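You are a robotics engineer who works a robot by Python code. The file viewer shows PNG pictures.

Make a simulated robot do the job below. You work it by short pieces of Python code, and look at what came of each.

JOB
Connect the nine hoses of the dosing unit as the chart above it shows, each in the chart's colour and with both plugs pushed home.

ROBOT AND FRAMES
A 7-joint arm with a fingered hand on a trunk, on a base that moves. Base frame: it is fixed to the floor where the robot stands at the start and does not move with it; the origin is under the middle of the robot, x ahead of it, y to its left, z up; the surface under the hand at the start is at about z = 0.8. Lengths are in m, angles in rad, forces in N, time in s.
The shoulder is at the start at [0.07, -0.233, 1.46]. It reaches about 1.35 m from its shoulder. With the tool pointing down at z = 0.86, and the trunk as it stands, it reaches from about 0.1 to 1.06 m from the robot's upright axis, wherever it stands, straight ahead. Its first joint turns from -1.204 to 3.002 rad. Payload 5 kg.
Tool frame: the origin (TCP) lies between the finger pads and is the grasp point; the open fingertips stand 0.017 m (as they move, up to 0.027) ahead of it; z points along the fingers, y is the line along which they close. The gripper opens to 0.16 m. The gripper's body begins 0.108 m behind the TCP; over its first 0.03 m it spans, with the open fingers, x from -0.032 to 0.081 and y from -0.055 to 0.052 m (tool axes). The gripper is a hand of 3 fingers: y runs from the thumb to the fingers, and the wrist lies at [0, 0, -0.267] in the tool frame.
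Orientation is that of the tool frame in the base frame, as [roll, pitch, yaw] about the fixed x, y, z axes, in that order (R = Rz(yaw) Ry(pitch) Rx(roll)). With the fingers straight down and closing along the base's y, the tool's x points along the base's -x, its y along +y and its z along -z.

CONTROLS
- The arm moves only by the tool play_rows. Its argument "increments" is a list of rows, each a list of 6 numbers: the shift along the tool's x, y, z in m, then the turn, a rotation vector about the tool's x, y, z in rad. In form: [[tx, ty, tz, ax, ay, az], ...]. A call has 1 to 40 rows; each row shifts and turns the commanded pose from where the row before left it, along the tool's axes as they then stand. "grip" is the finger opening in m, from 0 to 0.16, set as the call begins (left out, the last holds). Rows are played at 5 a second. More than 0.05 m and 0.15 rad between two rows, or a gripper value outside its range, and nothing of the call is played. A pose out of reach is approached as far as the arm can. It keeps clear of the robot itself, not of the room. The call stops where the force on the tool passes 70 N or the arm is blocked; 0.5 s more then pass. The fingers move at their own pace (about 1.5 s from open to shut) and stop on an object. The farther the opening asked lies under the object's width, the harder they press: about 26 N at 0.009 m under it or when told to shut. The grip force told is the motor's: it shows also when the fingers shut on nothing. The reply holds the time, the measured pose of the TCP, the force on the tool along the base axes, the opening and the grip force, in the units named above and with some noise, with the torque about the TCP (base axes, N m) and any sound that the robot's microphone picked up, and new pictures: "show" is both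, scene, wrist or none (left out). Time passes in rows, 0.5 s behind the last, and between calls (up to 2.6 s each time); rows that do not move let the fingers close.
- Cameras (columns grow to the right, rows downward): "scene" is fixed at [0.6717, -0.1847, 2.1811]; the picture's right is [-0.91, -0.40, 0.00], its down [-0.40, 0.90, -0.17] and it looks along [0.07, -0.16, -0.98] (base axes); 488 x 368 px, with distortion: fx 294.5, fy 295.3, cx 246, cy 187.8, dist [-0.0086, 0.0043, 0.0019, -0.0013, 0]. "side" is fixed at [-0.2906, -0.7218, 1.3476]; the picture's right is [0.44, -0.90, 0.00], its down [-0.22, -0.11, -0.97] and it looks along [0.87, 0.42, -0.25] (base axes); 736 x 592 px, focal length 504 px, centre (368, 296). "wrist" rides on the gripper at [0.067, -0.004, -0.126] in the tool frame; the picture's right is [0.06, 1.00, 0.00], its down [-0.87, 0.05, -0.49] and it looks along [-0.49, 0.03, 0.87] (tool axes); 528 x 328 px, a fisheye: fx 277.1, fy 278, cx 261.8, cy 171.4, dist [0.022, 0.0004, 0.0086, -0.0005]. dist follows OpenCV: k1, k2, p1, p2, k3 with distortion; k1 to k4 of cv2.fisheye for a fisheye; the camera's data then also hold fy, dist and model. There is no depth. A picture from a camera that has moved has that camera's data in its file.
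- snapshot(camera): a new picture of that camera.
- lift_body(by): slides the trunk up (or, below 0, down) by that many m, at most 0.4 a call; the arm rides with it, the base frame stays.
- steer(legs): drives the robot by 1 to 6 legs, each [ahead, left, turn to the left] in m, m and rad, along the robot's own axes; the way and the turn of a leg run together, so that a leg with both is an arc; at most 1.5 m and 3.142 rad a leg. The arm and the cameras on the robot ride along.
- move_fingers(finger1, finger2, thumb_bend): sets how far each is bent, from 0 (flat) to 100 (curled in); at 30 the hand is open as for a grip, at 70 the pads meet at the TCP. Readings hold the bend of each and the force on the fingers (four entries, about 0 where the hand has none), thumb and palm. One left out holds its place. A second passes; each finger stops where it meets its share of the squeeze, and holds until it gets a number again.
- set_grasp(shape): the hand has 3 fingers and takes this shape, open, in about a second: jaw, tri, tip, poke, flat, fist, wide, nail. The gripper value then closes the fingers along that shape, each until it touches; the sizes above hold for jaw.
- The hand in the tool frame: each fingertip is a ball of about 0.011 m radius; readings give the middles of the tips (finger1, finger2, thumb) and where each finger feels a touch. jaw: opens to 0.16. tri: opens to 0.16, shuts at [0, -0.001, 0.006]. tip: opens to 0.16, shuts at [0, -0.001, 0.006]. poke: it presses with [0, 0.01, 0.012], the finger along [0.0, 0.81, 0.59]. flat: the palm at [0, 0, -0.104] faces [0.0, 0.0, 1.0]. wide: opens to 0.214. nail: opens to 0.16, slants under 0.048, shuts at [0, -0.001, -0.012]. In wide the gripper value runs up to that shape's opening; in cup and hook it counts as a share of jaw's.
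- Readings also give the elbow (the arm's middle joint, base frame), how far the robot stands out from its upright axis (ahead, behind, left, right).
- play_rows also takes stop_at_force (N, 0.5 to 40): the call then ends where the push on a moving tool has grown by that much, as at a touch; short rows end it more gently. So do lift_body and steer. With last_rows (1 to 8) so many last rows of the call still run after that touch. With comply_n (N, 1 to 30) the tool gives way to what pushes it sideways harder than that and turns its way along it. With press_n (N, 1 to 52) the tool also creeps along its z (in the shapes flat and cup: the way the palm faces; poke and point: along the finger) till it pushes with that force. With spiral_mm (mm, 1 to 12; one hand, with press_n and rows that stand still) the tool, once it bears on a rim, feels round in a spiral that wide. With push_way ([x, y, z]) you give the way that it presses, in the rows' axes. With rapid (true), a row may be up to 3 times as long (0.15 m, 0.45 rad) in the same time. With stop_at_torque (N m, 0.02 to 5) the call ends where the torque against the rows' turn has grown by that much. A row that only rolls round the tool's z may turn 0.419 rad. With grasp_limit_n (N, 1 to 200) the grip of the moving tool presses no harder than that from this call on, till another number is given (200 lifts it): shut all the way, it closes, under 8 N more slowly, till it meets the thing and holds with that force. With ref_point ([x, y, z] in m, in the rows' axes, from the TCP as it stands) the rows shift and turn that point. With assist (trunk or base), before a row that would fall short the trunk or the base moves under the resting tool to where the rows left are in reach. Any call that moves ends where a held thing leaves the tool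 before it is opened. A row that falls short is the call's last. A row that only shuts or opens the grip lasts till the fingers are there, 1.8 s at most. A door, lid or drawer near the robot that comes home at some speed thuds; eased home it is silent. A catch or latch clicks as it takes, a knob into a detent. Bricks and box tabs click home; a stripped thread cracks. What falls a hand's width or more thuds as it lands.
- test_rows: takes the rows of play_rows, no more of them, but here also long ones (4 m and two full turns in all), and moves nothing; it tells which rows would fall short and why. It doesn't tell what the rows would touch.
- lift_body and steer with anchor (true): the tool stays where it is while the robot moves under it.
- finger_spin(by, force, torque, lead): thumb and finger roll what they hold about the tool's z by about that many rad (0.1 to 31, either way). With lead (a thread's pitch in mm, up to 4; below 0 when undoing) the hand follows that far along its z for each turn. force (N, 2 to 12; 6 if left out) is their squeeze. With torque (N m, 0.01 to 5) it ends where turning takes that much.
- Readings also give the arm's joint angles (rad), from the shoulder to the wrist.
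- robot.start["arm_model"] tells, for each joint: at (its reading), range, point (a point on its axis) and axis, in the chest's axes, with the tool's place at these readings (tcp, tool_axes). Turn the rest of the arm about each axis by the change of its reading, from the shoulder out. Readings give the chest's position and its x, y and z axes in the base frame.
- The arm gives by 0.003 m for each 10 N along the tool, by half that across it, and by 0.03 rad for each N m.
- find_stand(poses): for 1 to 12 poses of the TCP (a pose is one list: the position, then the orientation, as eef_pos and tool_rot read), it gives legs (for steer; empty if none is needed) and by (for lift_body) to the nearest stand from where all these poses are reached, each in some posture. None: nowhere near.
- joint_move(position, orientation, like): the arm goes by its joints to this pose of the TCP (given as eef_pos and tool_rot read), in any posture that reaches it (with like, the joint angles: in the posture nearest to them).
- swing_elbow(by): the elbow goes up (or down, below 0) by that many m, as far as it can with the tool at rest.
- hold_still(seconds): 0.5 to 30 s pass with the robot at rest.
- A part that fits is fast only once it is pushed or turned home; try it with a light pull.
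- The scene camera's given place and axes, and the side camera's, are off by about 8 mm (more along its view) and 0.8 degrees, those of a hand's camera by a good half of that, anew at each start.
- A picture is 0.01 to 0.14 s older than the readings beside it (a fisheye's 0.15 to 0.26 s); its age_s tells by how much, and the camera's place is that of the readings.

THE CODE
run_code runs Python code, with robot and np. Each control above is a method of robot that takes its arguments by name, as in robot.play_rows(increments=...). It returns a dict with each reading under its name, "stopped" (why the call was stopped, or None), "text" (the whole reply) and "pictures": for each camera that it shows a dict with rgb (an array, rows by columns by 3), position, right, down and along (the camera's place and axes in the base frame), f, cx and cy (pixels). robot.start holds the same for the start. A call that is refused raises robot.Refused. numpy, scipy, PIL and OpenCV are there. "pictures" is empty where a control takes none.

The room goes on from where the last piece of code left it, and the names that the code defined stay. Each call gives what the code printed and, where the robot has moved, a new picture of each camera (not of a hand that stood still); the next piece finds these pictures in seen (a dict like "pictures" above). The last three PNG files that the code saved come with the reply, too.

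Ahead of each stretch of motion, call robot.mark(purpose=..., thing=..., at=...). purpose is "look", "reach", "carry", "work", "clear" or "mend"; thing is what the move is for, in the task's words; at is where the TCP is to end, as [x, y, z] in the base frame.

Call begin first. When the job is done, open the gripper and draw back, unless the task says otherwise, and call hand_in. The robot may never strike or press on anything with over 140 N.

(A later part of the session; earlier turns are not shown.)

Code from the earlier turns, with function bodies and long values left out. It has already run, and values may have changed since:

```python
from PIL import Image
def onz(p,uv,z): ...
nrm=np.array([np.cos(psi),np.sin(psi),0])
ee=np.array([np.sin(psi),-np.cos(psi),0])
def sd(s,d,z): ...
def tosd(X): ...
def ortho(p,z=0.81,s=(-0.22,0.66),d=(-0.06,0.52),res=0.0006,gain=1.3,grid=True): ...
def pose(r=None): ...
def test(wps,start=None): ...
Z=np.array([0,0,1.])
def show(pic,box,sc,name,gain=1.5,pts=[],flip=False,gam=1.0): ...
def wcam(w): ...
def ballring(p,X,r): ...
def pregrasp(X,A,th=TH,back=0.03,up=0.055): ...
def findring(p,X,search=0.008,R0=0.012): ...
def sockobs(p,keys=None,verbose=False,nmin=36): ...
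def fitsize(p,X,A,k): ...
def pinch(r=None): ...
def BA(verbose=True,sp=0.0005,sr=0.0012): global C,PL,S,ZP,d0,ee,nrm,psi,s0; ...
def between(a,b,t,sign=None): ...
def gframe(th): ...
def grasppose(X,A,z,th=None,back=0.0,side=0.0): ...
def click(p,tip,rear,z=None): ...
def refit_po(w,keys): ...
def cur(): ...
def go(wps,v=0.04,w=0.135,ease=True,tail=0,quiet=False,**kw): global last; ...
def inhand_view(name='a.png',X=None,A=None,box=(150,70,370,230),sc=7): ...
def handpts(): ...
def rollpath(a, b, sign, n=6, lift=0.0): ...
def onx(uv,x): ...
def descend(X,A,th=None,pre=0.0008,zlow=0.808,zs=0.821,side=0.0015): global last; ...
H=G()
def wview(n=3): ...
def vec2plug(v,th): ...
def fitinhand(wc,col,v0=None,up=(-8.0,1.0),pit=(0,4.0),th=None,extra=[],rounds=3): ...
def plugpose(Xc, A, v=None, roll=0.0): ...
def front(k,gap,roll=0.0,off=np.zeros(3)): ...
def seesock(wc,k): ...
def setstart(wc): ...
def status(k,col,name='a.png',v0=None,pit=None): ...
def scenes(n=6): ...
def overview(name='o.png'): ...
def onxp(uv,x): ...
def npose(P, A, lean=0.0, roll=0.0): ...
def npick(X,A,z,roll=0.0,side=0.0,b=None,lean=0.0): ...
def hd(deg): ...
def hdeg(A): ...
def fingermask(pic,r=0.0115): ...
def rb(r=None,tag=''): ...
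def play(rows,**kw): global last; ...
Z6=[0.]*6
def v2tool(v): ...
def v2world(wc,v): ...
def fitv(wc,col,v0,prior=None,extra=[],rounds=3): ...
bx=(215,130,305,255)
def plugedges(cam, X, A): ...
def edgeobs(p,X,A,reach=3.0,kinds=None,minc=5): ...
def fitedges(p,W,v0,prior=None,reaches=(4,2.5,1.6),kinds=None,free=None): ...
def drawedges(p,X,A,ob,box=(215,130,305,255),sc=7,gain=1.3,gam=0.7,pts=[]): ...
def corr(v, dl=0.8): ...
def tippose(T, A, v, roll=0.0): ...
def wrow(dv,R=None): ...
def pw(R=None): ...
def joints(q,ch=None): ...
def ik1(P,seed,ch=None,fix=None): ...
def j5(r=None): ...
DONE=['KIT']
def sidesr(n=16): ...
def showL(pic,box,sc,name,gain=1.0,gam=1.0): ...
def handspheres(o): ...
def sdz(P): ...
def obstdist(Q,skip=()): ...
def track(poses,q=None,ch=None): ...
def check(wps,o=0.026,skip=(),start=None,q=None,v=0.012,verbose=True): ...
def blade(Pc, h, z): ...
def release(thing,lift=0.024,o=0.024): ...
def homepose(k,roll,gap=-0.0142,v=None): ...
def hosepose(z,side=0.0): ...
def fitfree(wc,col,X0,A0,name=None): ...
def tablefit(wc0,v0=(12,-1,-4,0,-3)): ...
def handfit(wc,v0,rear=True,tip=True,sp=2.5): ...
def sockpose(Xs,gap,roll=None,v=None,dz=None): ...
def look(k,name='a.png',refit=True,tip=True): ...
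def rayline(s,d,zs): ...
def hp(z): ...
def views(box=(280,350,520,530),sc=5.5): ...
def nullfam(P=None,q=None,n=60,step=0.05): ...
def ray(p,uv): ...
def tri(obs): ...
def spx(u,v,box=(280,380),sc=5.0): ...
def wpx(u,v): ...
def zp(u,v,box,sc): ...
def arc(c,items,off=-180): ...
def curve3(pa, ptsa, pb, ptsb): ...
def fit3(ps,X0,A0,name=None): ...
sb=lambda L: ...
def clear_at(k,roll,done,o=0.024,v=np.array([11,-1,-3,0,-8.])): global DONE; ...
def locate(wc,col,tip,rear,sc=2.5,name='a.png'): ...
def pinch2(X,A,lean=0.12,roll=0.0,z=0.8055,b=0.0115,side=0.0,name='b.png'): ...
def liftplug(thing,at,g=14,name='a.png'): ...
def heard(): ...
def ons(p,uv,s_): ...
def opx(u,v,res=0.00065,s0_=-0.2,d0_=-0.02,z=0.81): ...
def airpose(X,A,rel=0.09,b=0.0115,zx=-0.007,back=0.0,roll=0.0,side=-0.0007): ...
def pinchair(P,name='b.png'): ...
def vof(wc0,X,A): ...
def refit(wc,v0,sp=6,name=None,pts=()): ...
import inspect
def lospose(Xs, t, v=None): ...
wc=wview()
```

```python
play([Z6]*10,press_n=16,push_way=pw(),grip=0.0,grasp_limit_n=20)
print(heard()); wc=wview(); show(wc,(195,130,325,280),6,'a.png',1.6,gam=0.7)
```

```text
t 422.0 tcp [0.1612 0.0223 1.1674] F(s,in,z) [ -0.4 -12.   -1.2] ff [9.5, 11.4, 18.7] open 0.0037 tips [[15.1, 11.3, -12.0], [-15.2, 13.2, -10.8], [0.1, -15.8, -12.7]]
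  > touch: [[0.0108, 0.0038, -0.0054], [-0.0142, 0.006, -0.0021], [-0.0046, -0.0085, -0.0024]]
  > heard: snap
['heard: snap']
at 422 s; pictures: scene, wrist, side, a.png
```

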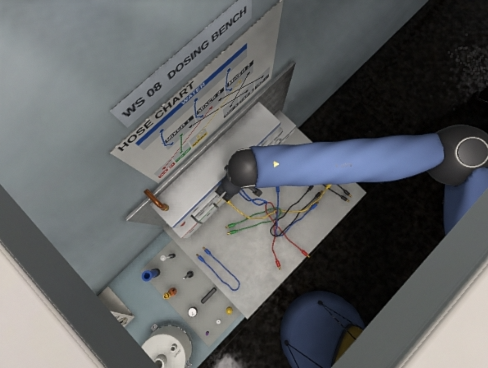

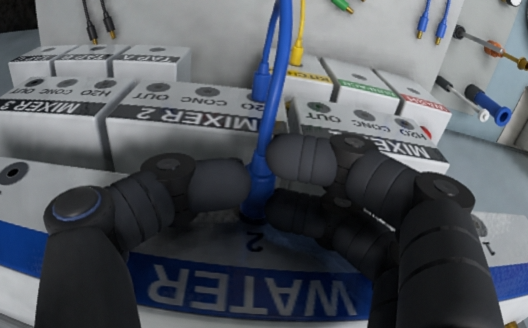

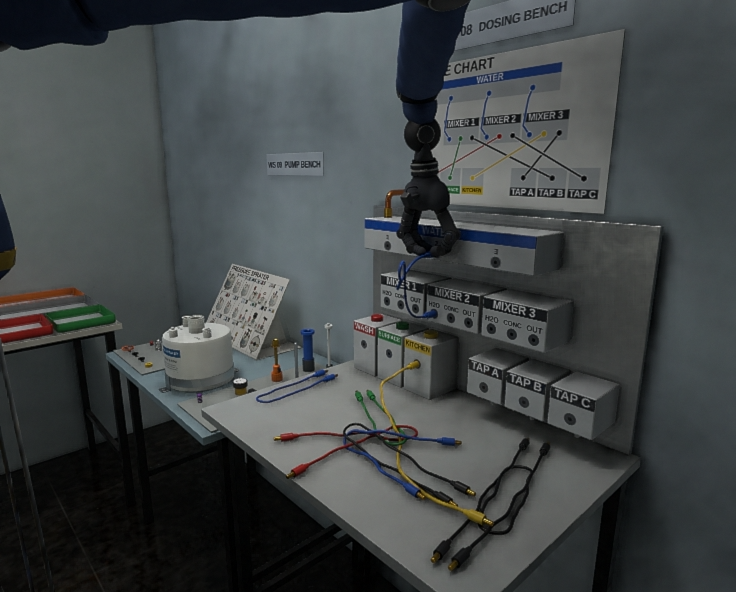

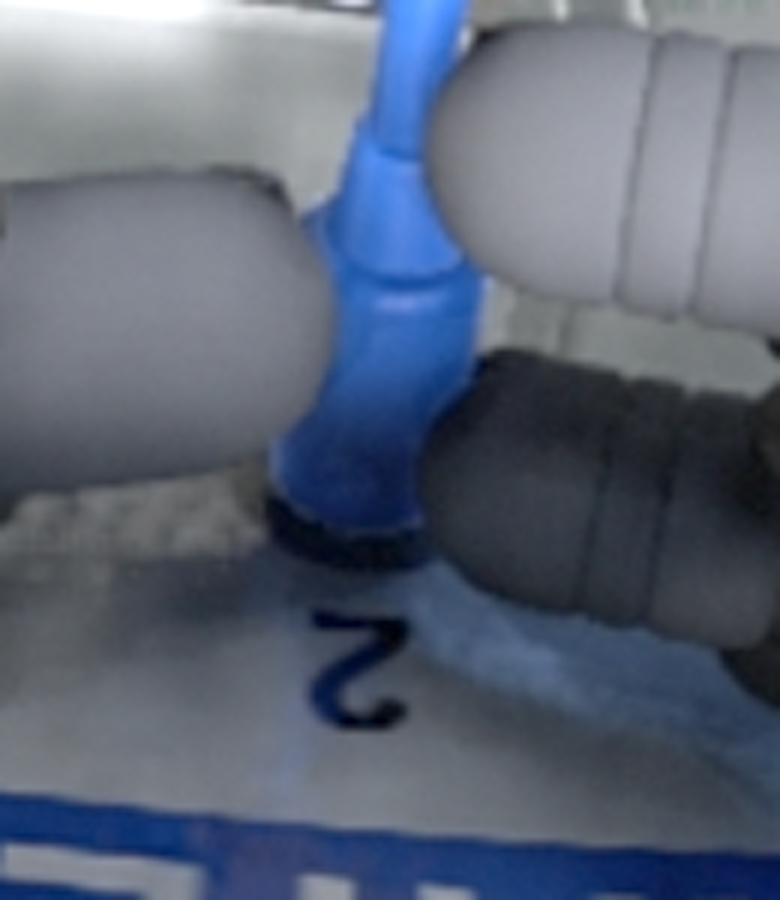

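```python
release('blue hose plug in WATER 2'); DONE.append('W2')
p,R=pose(); P=(p-nrm*0.03+Z*0.015+ee*0.0,R)
go([P],v=0.02,tail=3,quiet=True)
wc=views()
print(R0)
```

```text
t 423.9 tcp [0.1607 0.0283 1.1937] F(s,in,z) [-0.9 -0.1 -0.4] ff [0.0, 0.1, 0.1] open 0.0257 tips [[15.6, 22.9, -12.7], [-15.4, 23.1, -12.2], [-0.1, -24.3, -13.5]]
Traceback (most recent call last):
  File "code197", line 5, in <module>
    print(R0)
          ^^
NameError: name 'R0' is not defined
at 425 s; pictures: scene, wrist, side, a.png, b.png, c.png
```

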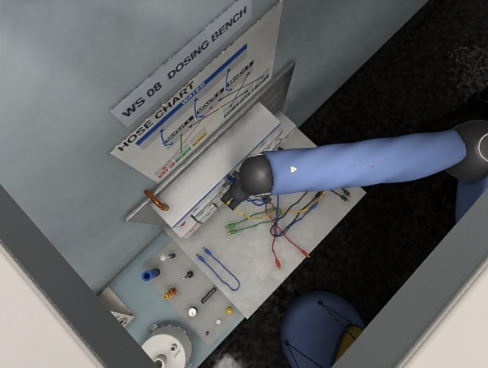

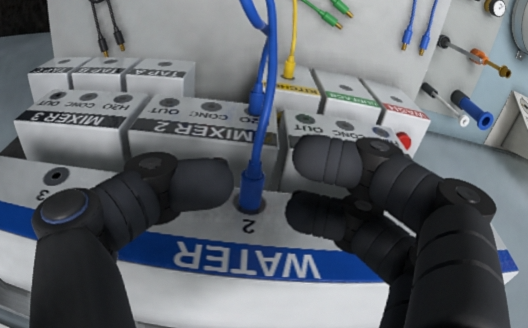

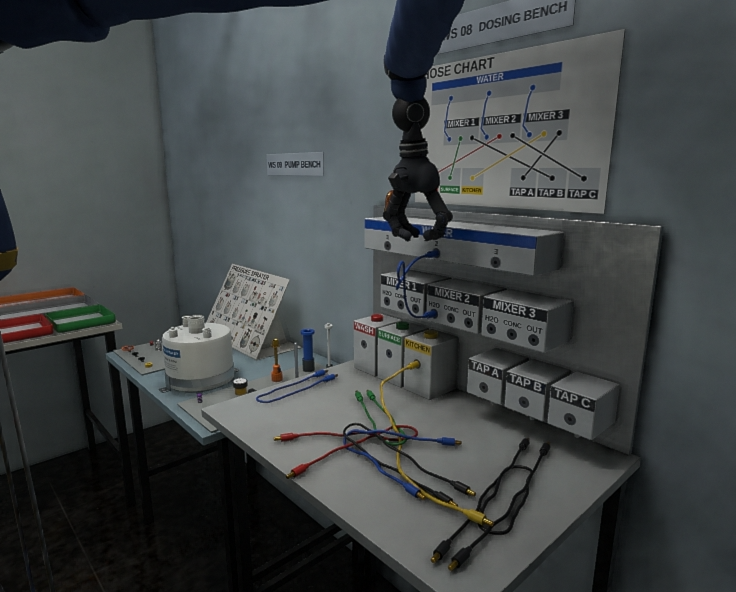

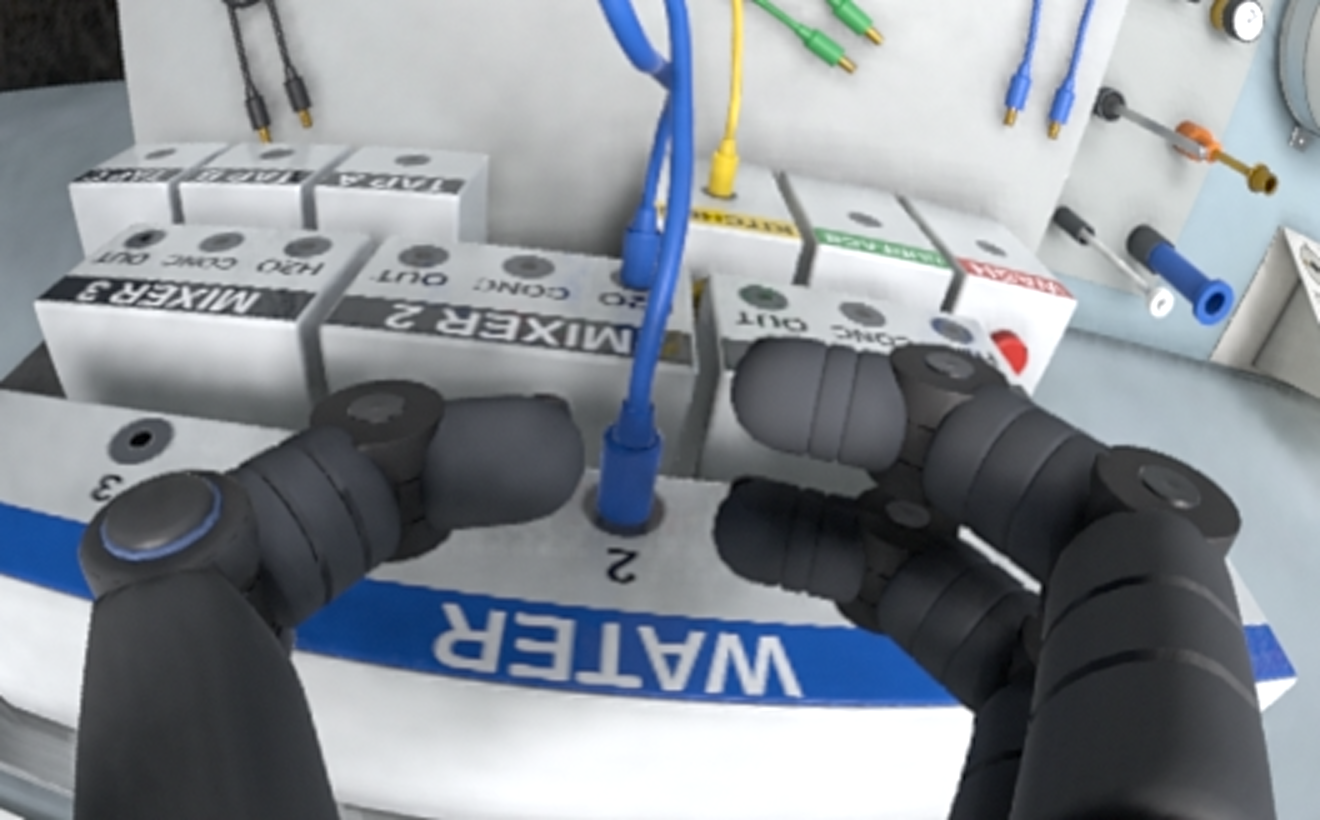

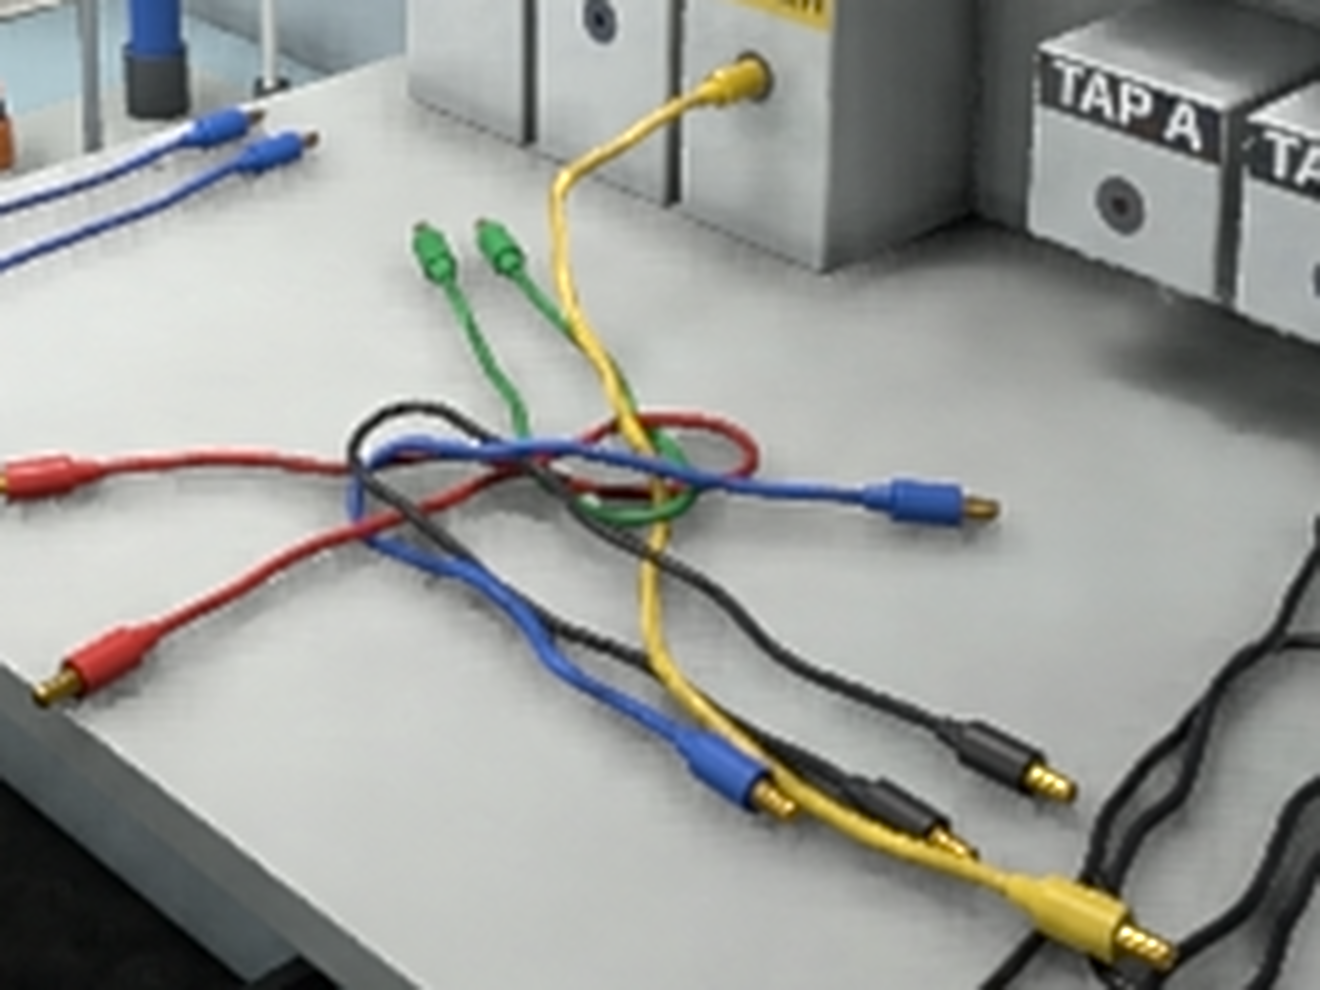

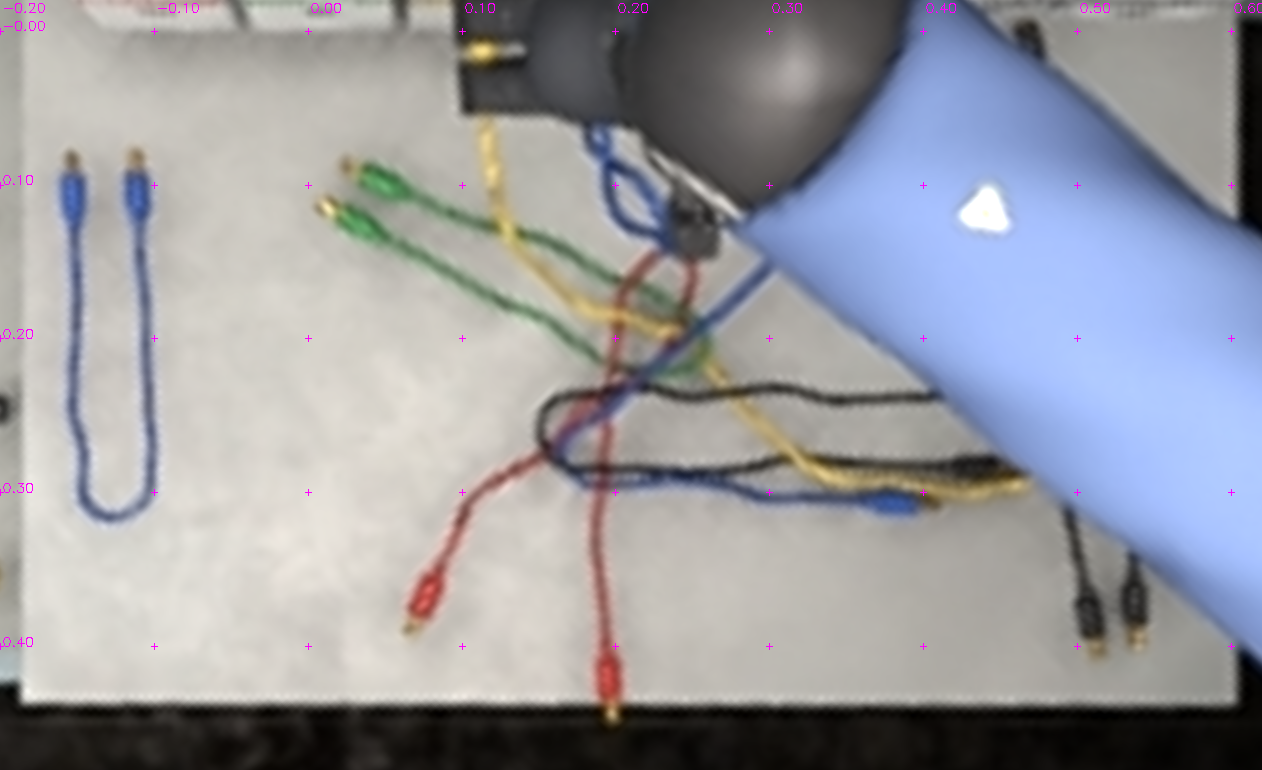

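```python
sv=sidesr(10); showL(sv,(410,425,570,585),7.5,'a.png',1.7,0.8)
Image.fromarray(ortho(sv,z=0.805,s=(0.0,0.62),d=(-0.02,0.46),res=0.0005)).save('b.png')
```

```text
at 425 s; pictures: a.png, b.png
```

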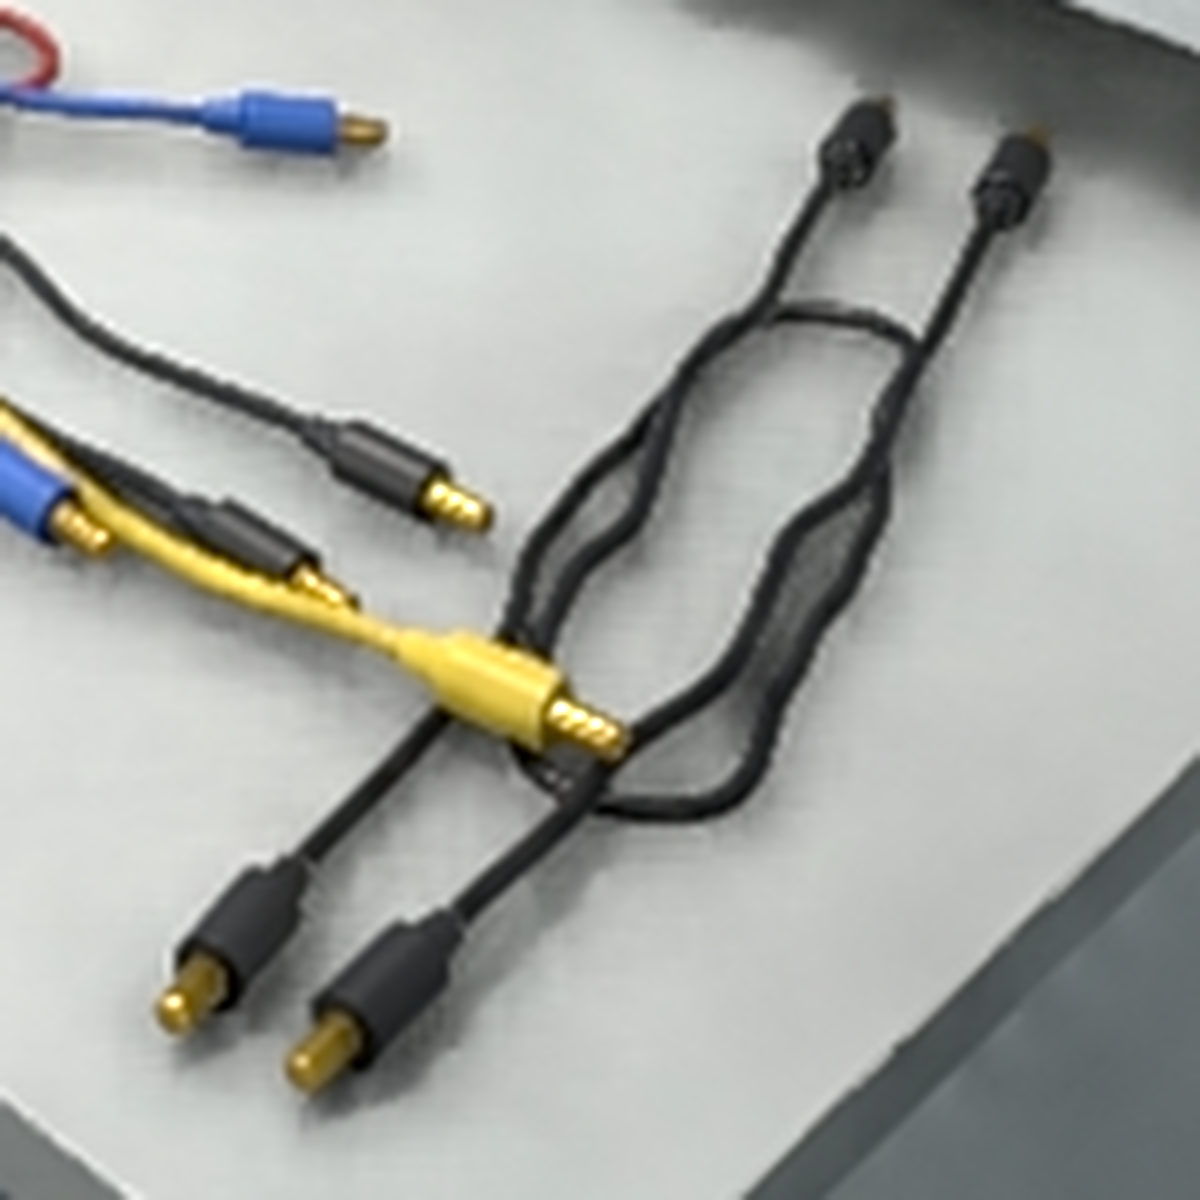

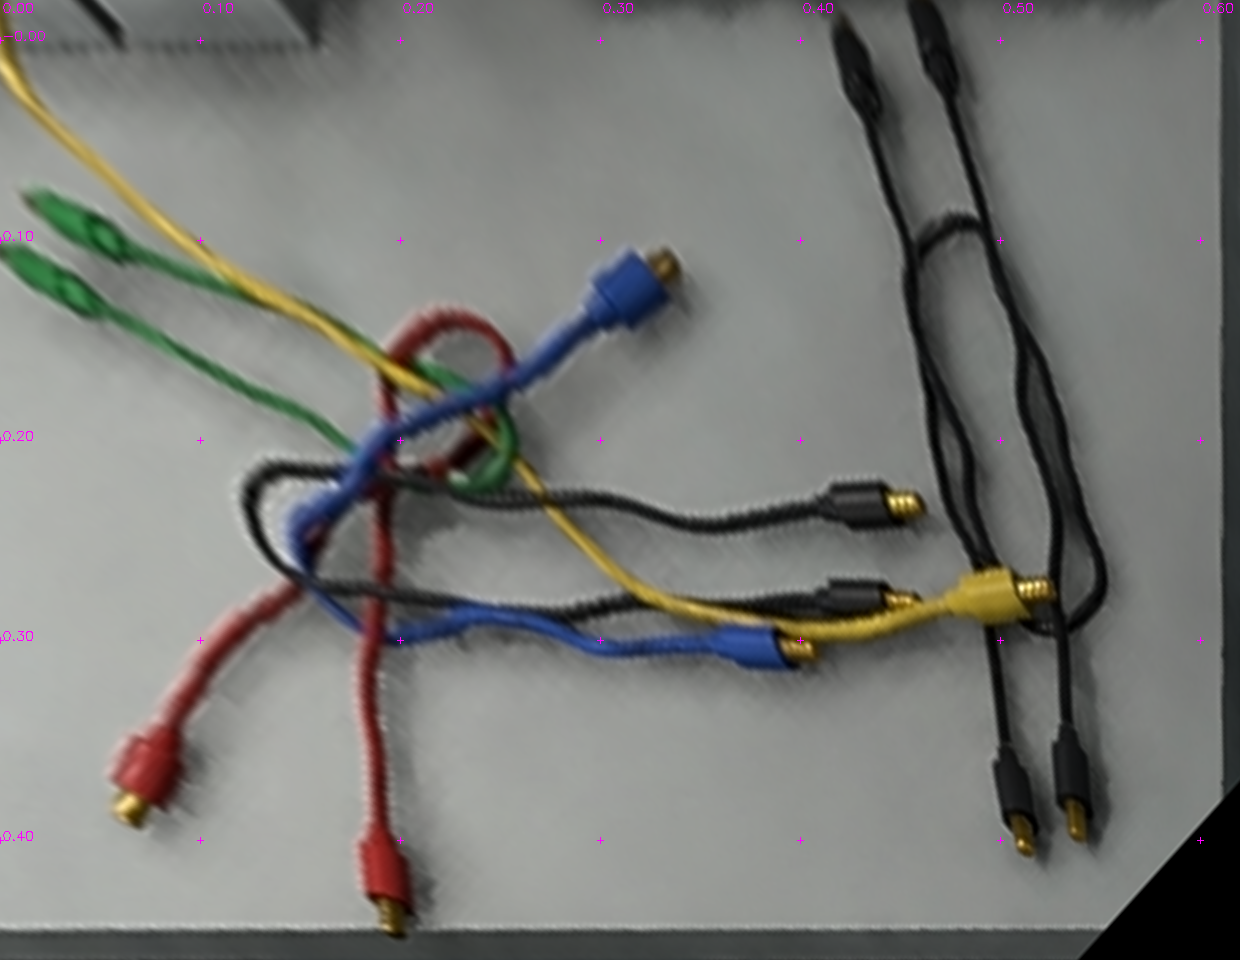

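```python
X=sd(0.320,0.133,ZP); A=hd(-48)
P=npick(X,A,0.845,b=0.011,lean=0.12)
wps=[npose(sd(0.26,0.10,1.205),hd(-8),lean=0.15),npose(sd(0.335,0.135,1.10),hd(-25),lean=0.14),npose(sd(0.325,0.14,0.93),hd(-45),lean=0.12),P]
check(wps); test(wps)
robot.mark(purpose='reach',thing='free plug of the second blue hose',at=[float(x) for x in P[0]])
go(wps,v=0.04,tail=3,grip=0.026)
wc=views()
```

```text
43 steps; {} q end [ 1.43  1.09 -2.13  1.53 -0.9  -0.16  1.66] min margin j5 0.07 j5 [0.29  0.158 1.204]
every row is in reach
fingertips at the last pose, as now bent (base frame): [[0.639, -0.419, 0.855], [0.65, -0.447, 0.859], [0.6, -0.449, 0.858]]
 t 429.7 tcp [0.313  0.1408 0.8442] F(s,in,z) [ 0.   0.1 -0.1] ff [0.0, 0.0, 0.1] open 0.0257 tips [[15.6, 22.9, -12.7], [-15.7, 23.6, -11.8], [0.2, -24.6, -13.4]]
at 430 s; pictures: scene, wrist, side, a.png, b.png, c.png
```

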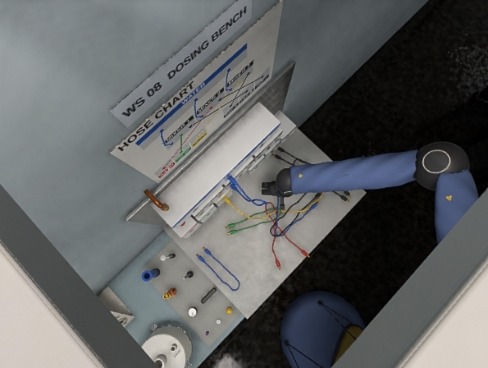

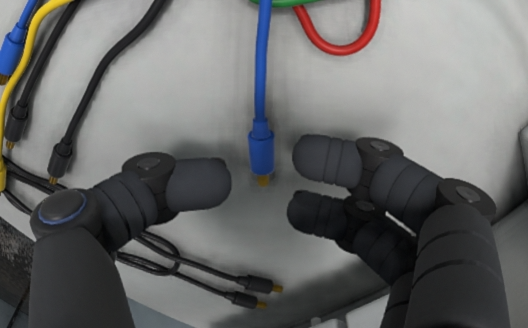

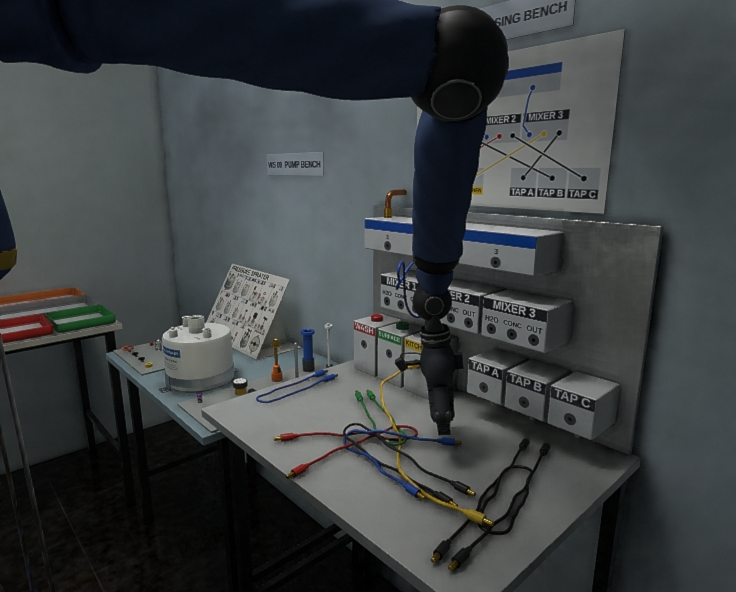

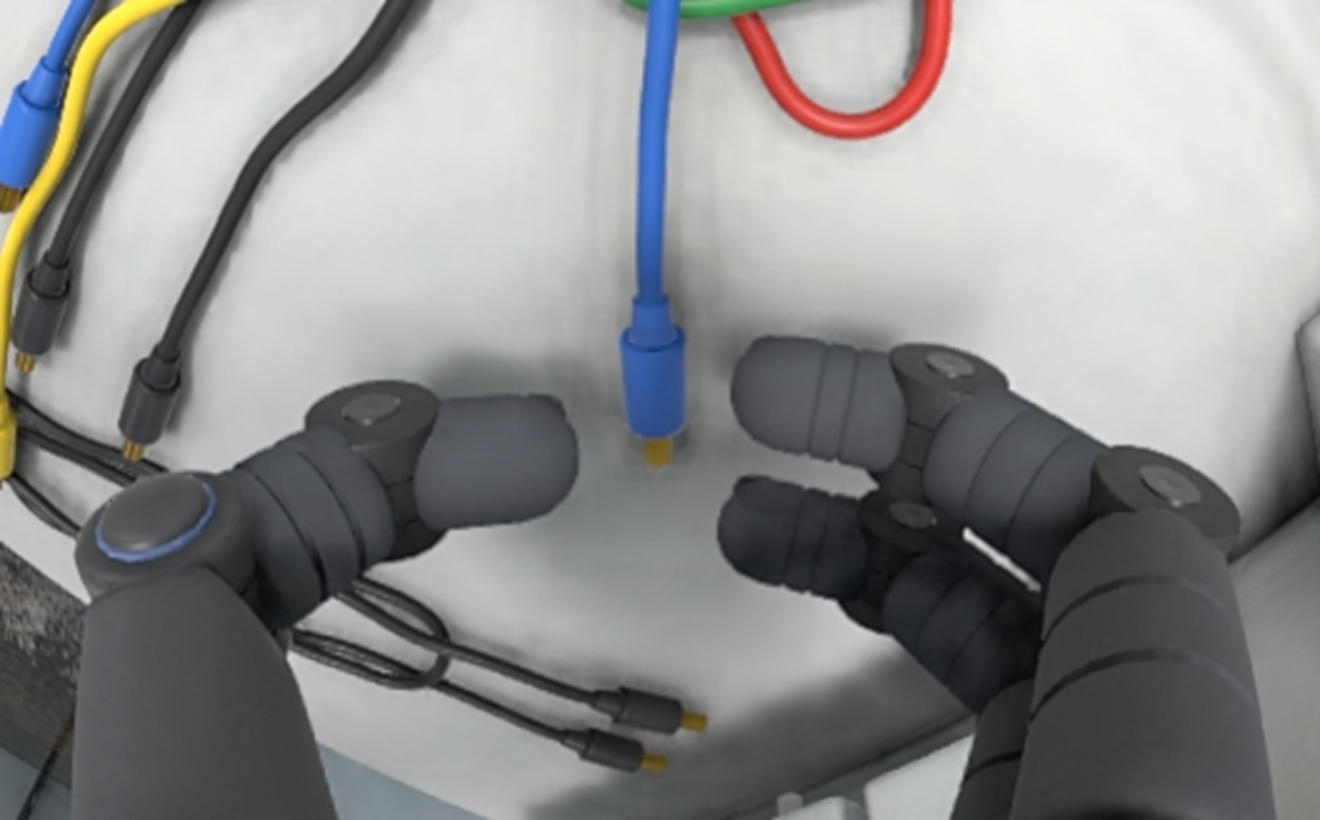

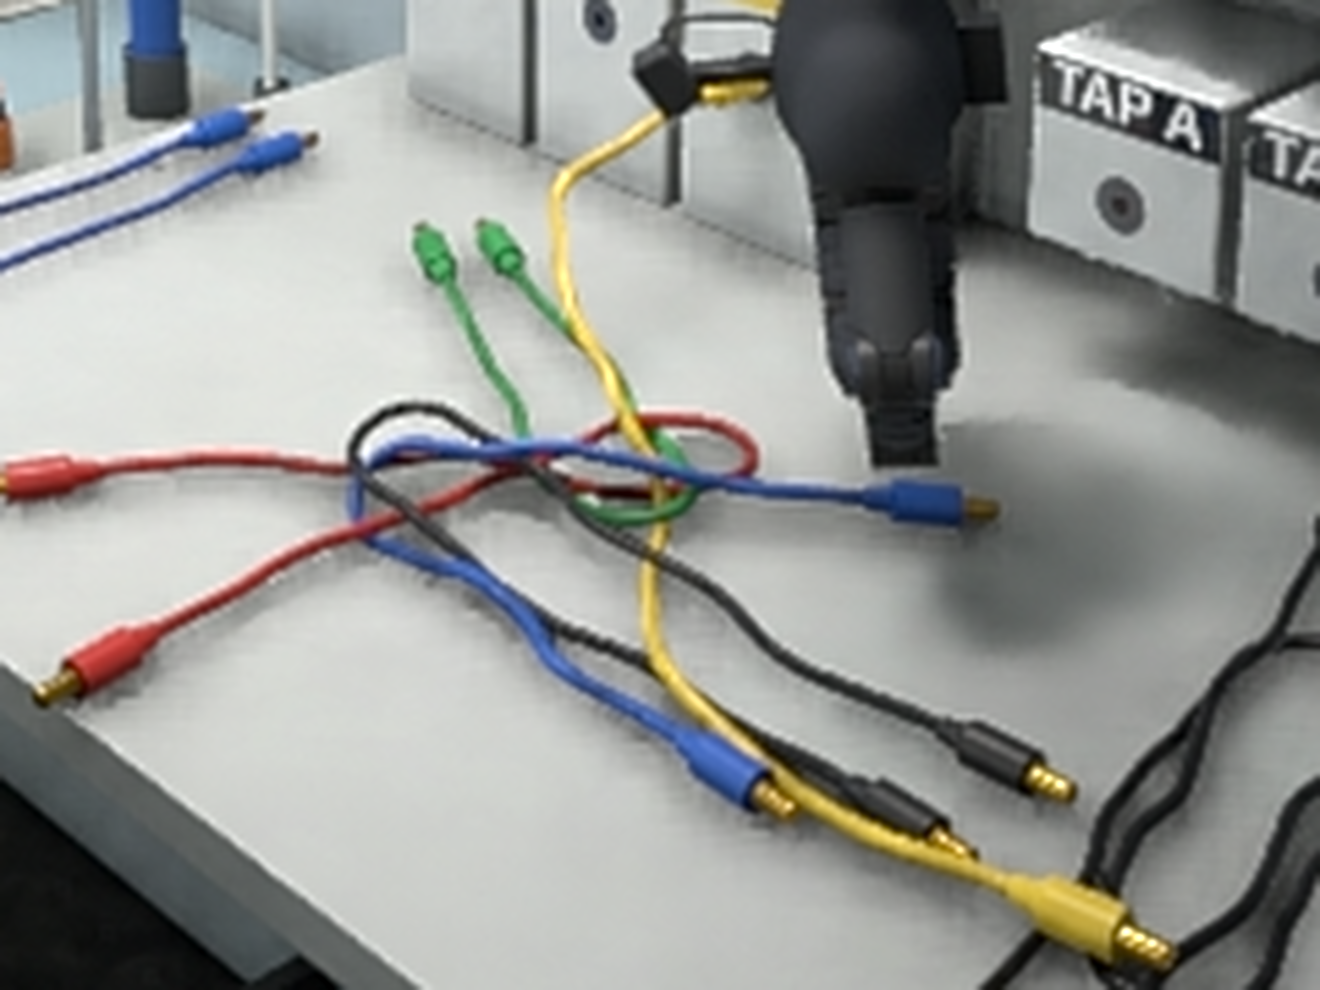

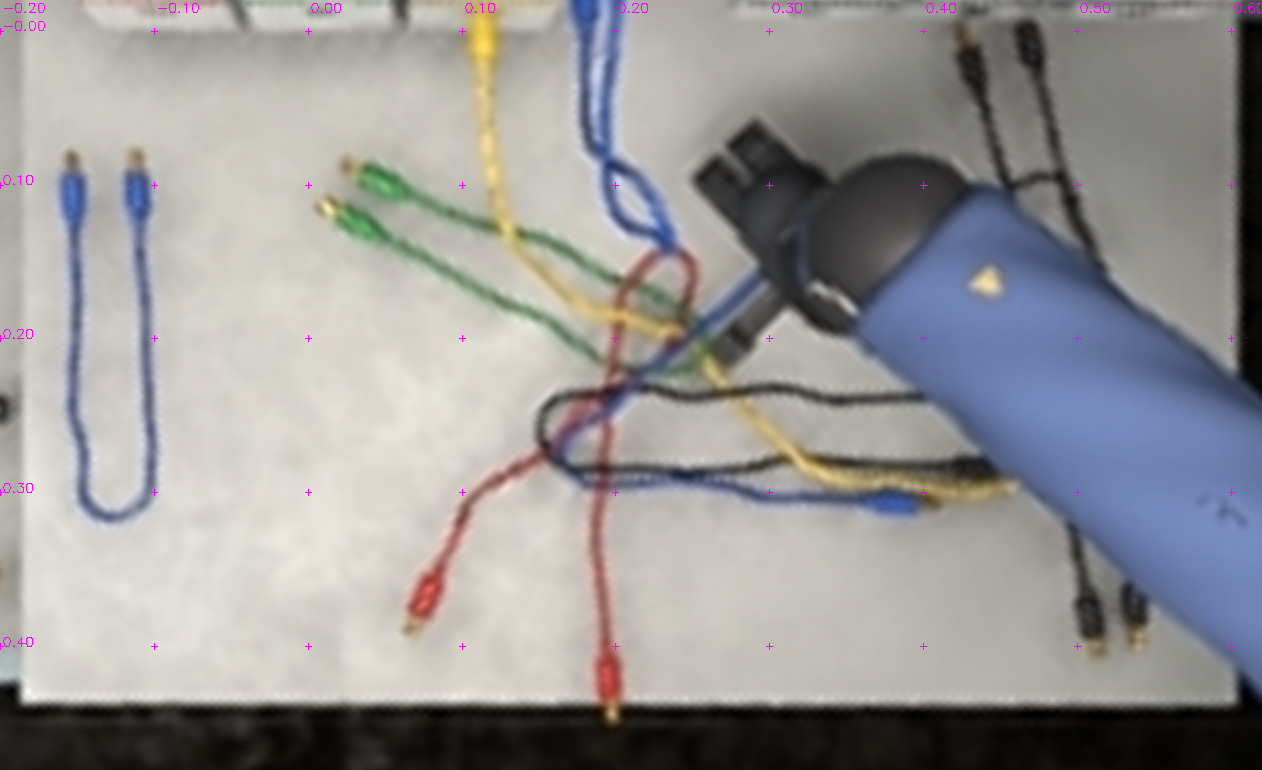

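```python
X,A=locate(wc,'B',(657,458),(651,305))[:2]
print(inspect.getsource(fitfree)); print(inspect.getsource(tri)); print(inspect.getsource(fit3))
sv=sidesr(6); bx=(280,350,520,530)
for a,b in (((657,456),(995,507)),((652,343),(895,500)),((650,300),(868,497))):
    print(tosd(tri([wc,sv],[wpx(*a),zp(*b,bx,5.5)])[0]) if False else '')
```

```text
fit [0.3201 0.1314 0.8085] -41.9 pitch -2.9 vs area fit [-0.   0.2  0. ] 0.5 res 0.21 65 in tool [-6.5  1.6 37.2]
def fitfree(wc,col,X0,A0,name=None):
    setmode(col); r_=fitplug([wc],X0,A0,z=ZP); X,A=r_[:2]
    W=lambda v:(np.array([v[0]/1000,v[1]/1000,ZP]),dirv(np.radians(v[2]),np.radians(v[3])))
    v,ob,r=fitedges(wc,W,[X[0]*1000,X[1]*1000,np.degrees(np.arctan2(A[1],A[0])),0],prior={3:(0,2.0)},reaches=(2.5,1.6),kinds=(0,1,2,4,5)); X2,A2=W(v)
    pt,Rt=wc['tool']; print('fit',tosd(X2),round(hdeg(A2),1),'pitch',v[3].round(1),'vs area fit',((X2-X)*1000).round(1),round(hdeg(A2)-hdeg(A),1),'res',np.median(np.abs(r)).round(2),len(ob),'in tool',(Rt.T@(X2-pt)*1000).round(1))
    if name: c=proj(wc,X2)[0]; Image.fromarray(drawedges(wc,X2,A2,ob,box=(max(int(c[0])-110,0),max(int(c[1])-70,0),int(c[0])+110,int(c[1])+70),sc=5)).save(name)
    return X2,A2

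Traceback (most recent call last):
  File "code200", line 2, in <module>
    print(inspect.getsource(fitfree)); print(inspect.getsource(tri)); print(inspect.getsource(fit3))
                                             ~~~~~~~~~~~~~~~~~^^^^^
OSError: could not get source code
at 430 s; pictures: a.png
```

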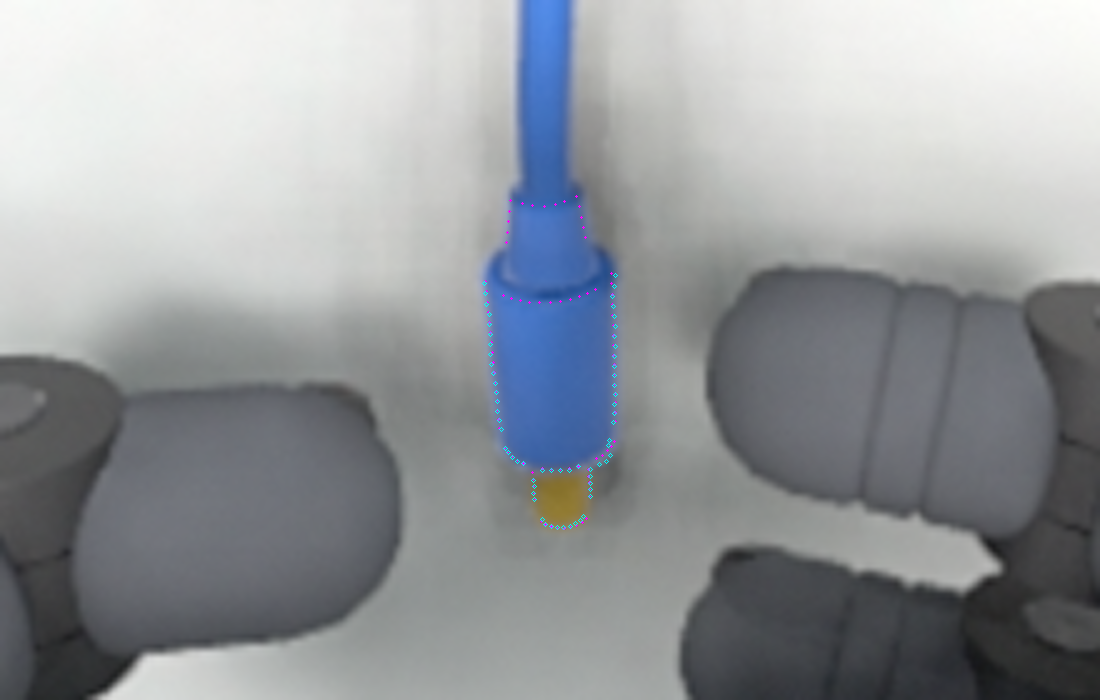

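```python
for o in (0.026,0.022,0.012):
    c,r,nm=handspheres(o)
    for roll in (0,-0.12):
        P=npose(sd(0,0,0.8045),hd(0),lean=0.11,roll=roll); Q=sdz(P[0]+c@P[1].T)
        xs=np.arange(-0.07,0.071,0.01); out=[]
        for x in xs:
            dx=np.abs(Q[:,0]-x); m=dx<r
            out.append(round((Q[m,2]-np.sqrt(r[m]**2-dx[m]**2)).min()*1000-800.5) if m.any() else None)
        print(o,roll,out)
print((xs*1000).round())
```

```text
0.026 0 [30, 14, 8, 6, 5, 5, 107, 104, 105, 6, 5, 6, 7, 13, 31]
0.026 -0.12 [19, 6, 2, 2, 1, 2, 104, 107, 106, 8, 9, 11, 14, 27, 49]
0.022 0 [33, 19, 8, 7, 5, 4, 107, 104, 105, 5, 5, 7, 8, 19, 34]
0.022 -0.12 [21, 8, 2, 2, 1, 2, 104, 107, 17, 7, 9, 12, 14, 29, 53]
0.012 0 [41, 26, 10, 8, 6, 4, 6, 104, 8, 5, 6, 7, 10, 26, 43]
0.012 -0.12 [28, 15, 4, 3, 2, 2, 6, 107, 8, 7, 10, 12, 17, 40, 64]
[-70. -60. -50. -40. -30. -20. -10.   0.  10.  20.  30.  40.  50.  60.  70.]
at 430 s; pictures: none, as the robot has not moved
```

```python
for n,pts in dict(Ka1=[(133,455),(150,400),(168,352),(250,170),(400,0)],Ka2=[(25,365),(40,310),(55,262),(120,130),(185,10)],Y=[(3,440),(8,280),(50,175),(95,50),(170,0)],B2b=[(8,205),(25,130),(50,65)],Kb1=[(703,722),(650,708),(595,698)],Kb2=[(663,764),(612,750),(562,738)]).items():
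    print(n,[tosd(onz(wc,wpx(*p),ZP))[:2].round(4).tolist() for p in pts])
```

```text
Ka1 [[0.4631, 0.2342], [0.4338, 0.236], [0.4113, 0.2369], [0.3458, 0.2397], [0.2919, 0.2328]]
Ka2 [[0.4615, 0.2842], [0.4336, 0.2833], [0.4124, 0.2827], [0.3609, 0.2771], [0.3244, 0.2751]]
Y [[0.5102, 0.2879], [0.4328, 0.2985], [0.3876, 0.2935], [0.3477, 0.2938], [0.3248, 0.2801]]
B2b [[0.4073, 0.3054], [0.3814, 0.3068], [0.3597, 0.3057]]
Kb1 [[0.4219, 0.0], [0.4293, 0.0235], [0.4398, 0.0436]]
Kb2 [[0.4615, -0.017], [0.4681, 0.0086], [0.4763, 0.0305]]
at 430 s; pictures: none, as the robot has not moved
```

```python
setstart(wc); wc0=pinch2(X,A,lean=0.11,z=0.8048,b=0.011)
print(H.v)
```

```text
t 431.9 tcp [0.3127 0.1391 0.8057] F(s,in,z) [0.4 0.3 0.1] ff [0.0, 0.0, 0.0] open 0.0257 tips [[15.6, 22.9, -12.7], [-15.7, 23.6, -11.8], [0.2, -24.6, -13.4]]
 t 433.5 tcp [0.3126 0.139  0.806 ] F(s,in,z) [0.1 0.  0.4] ff [1.0, 3.5, 5.3] open 0.0054 tips [[15.6, 11.2, -10.4], [-15.8, 14.8, -11.6], [-0.3, -16.6, -13.3]]
  > touch: [[0.0121, 0.0025, -0.007], [-0.0114, 0.0073, -0.0017], [-0.003, -0.0099, -0.0055]]
 t 434.0 tcp [0.3126 0.139  0.806 ] F(s,in,z) [0.1 0.2 1.2] ff [1.0, 3.7, 5.3] open 0.0054 tips [[15.6, 11.2, -10.4], [-15.8, 14.8, -11.6], [-0.3, -16.6, -13.3]]
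  > touch: [[0.0113, 0.003, -0.0071], [-0.0103, 0.0073, -0.0024], [-0.0031, -0.0091, -0.0052]]
 t 434.5 tcp [0.3126 0.1391 0.8059] F(s,in,z) [-0.   0.3  1. ] ff [1.1, 3.6, 5.3] open 0.0054 tips [[15.6, 11.2, -10.4], [-15.8, 14.8, -11.6], [-0.3, -16.6, -13.3]]
  > touch: [[0.0116, 0.0026, -0.0065], [-0.0101, 0.0065, -0.0018], [-0.0029, -0.0089, -0.005]]
 t 435.0 tcp [0.3126 0.1391 0.8059] F(s,in,z) [-0.5  0.3  1.2] ff [1.2, 3.6, 5.3] open 0.0054 tips [[15.6, 11.2, -10.4], [-15.8, 14.8, -11.6], [-0.3, -16.6, -13.3]]
  > touch: [[0.0113, 0.0023, -0.0071], [-0.0107, 0.0074, -0.0021], [-0.0031, -0.0091, -0.0051]]
on bench v [ 9.9  0.1 -1.   0.1 -7.2] world pitch -0.9 res 0.27 39
[ 9.9319  0.0777 -0.9935  0.1178 -7.2391]
at 435 s; pictures: scene, wrist, side, b.png
```

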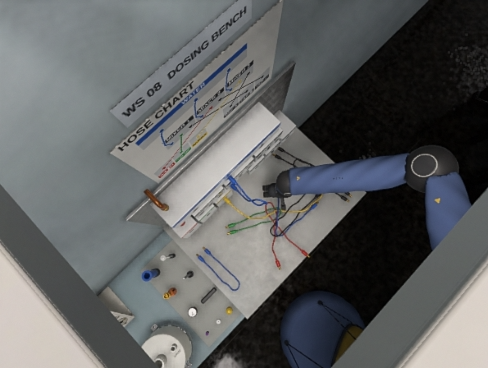

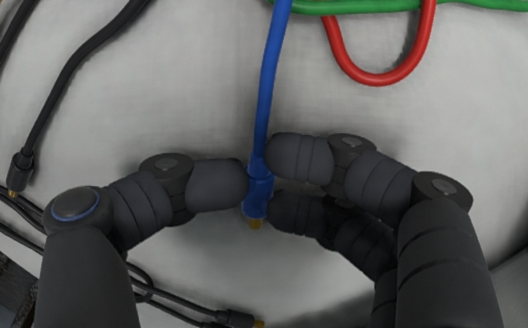

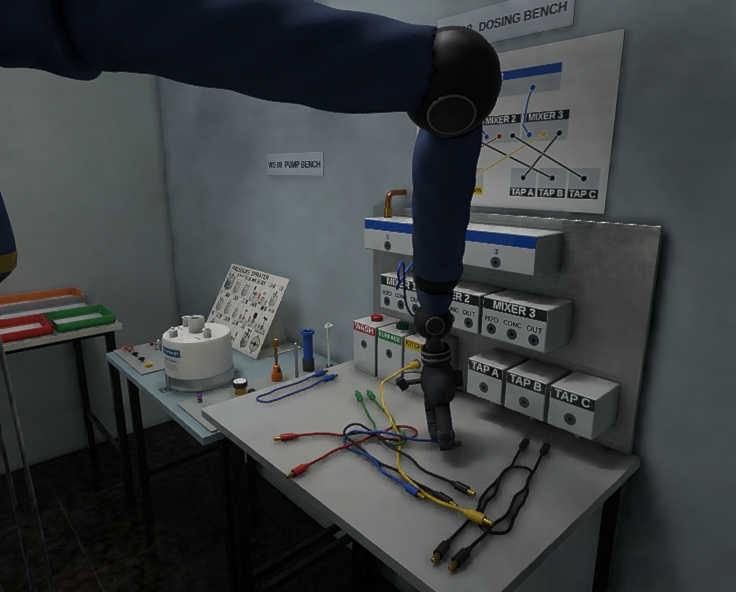

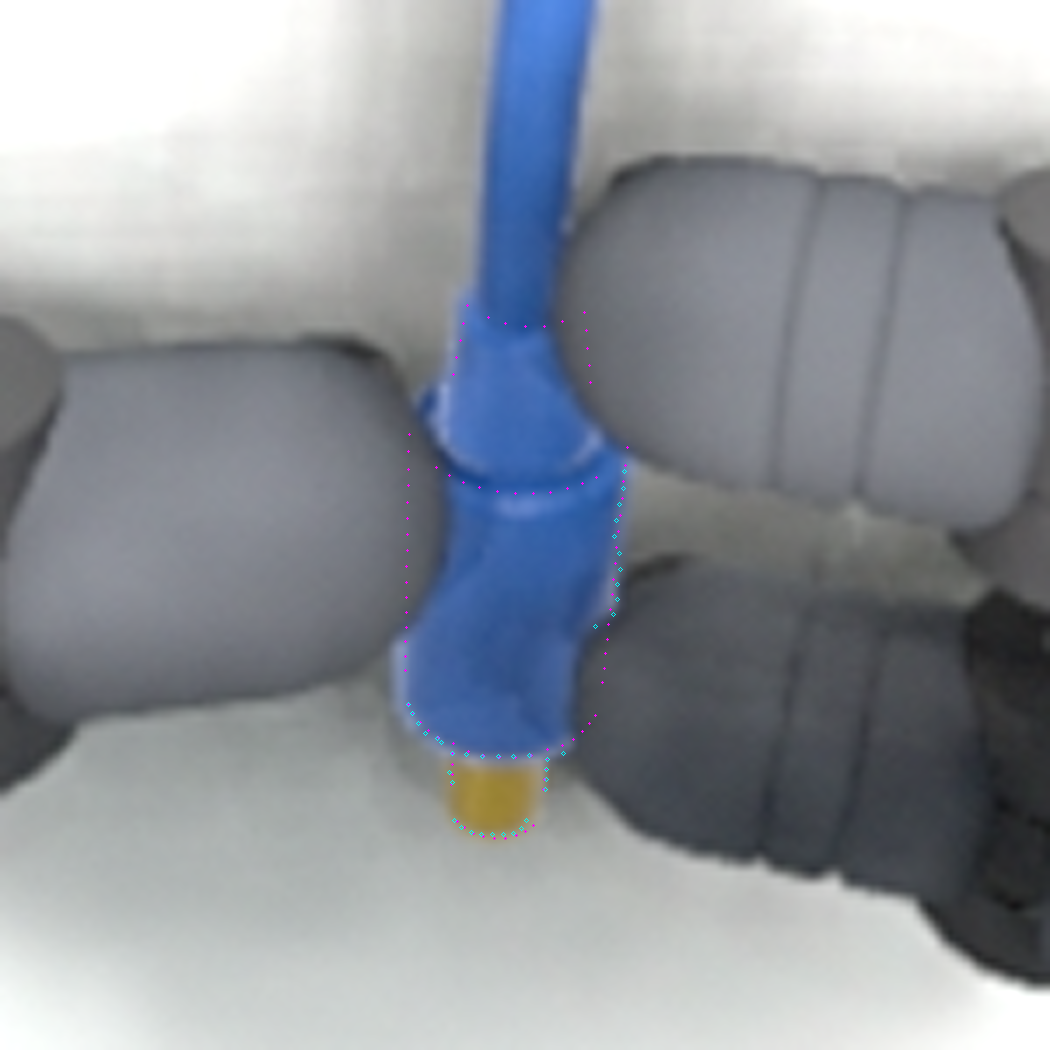

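```python
c0=(0.165,0.268); p=tosd(pose()[0]); print(np.hypot(p[0]-c0[0],p[1]-c0[1]))
wps=[npose(sd(p[0],p[1],0.825),hd(-42),lean=0.11)]+arc(c0,[(-58,0.19,0.848,0.11,-55),(-74,0.187,0.852,0.11,-74),(-87,0.188,0.838,0.11,-90),(-87.5,0.19,0.8175,0.11,-90)])
check(wps,0.012); test(wps)
robot.mark(purpose='carry',thing='free plug of the second blue hose, off the black hose',at=[float(x) for x in wps[-1][0]])
go(wps,v=0.025,tail=3,grip=0.0,grasp_limit_n=8)
wc=views()
```

```text
0.19599447300429607
15 steps; {'table': (17, 'rearf', 14)} q end [ 1.34  1.22 -2.1   1.7  -0.92 -0.24  2.4 ] min margin j3 0.40 j5 [0.33  0.243 1.175]
every row is in reach
fingertips at the last pose, as now bent (base frame): [[0.512, -0.427, 0.825], [0.504, -0.456, 0.829], [0.481, -0.43, 0.829]]
 t 437.9 tcp [0.356  0.2603 0.8159] F(s,in,z) [ 0.5  0.1 -0.2] ff [2.2, 4.5, 8.0] open 0.0042 tips [[15.3, 9.8, -10.3], [-15.8, 14.8, -11.6], [-0.3, -16.6, -13.3]]
  > touch: [[0.0106, 0.0029, -0.0042], [-0.0087, 0.0065, -0.0013], [-0.002, -0.0088, -0.003]]
at 438 s; pictures: scene, wrist, side, a.png, b.png, c.png
```

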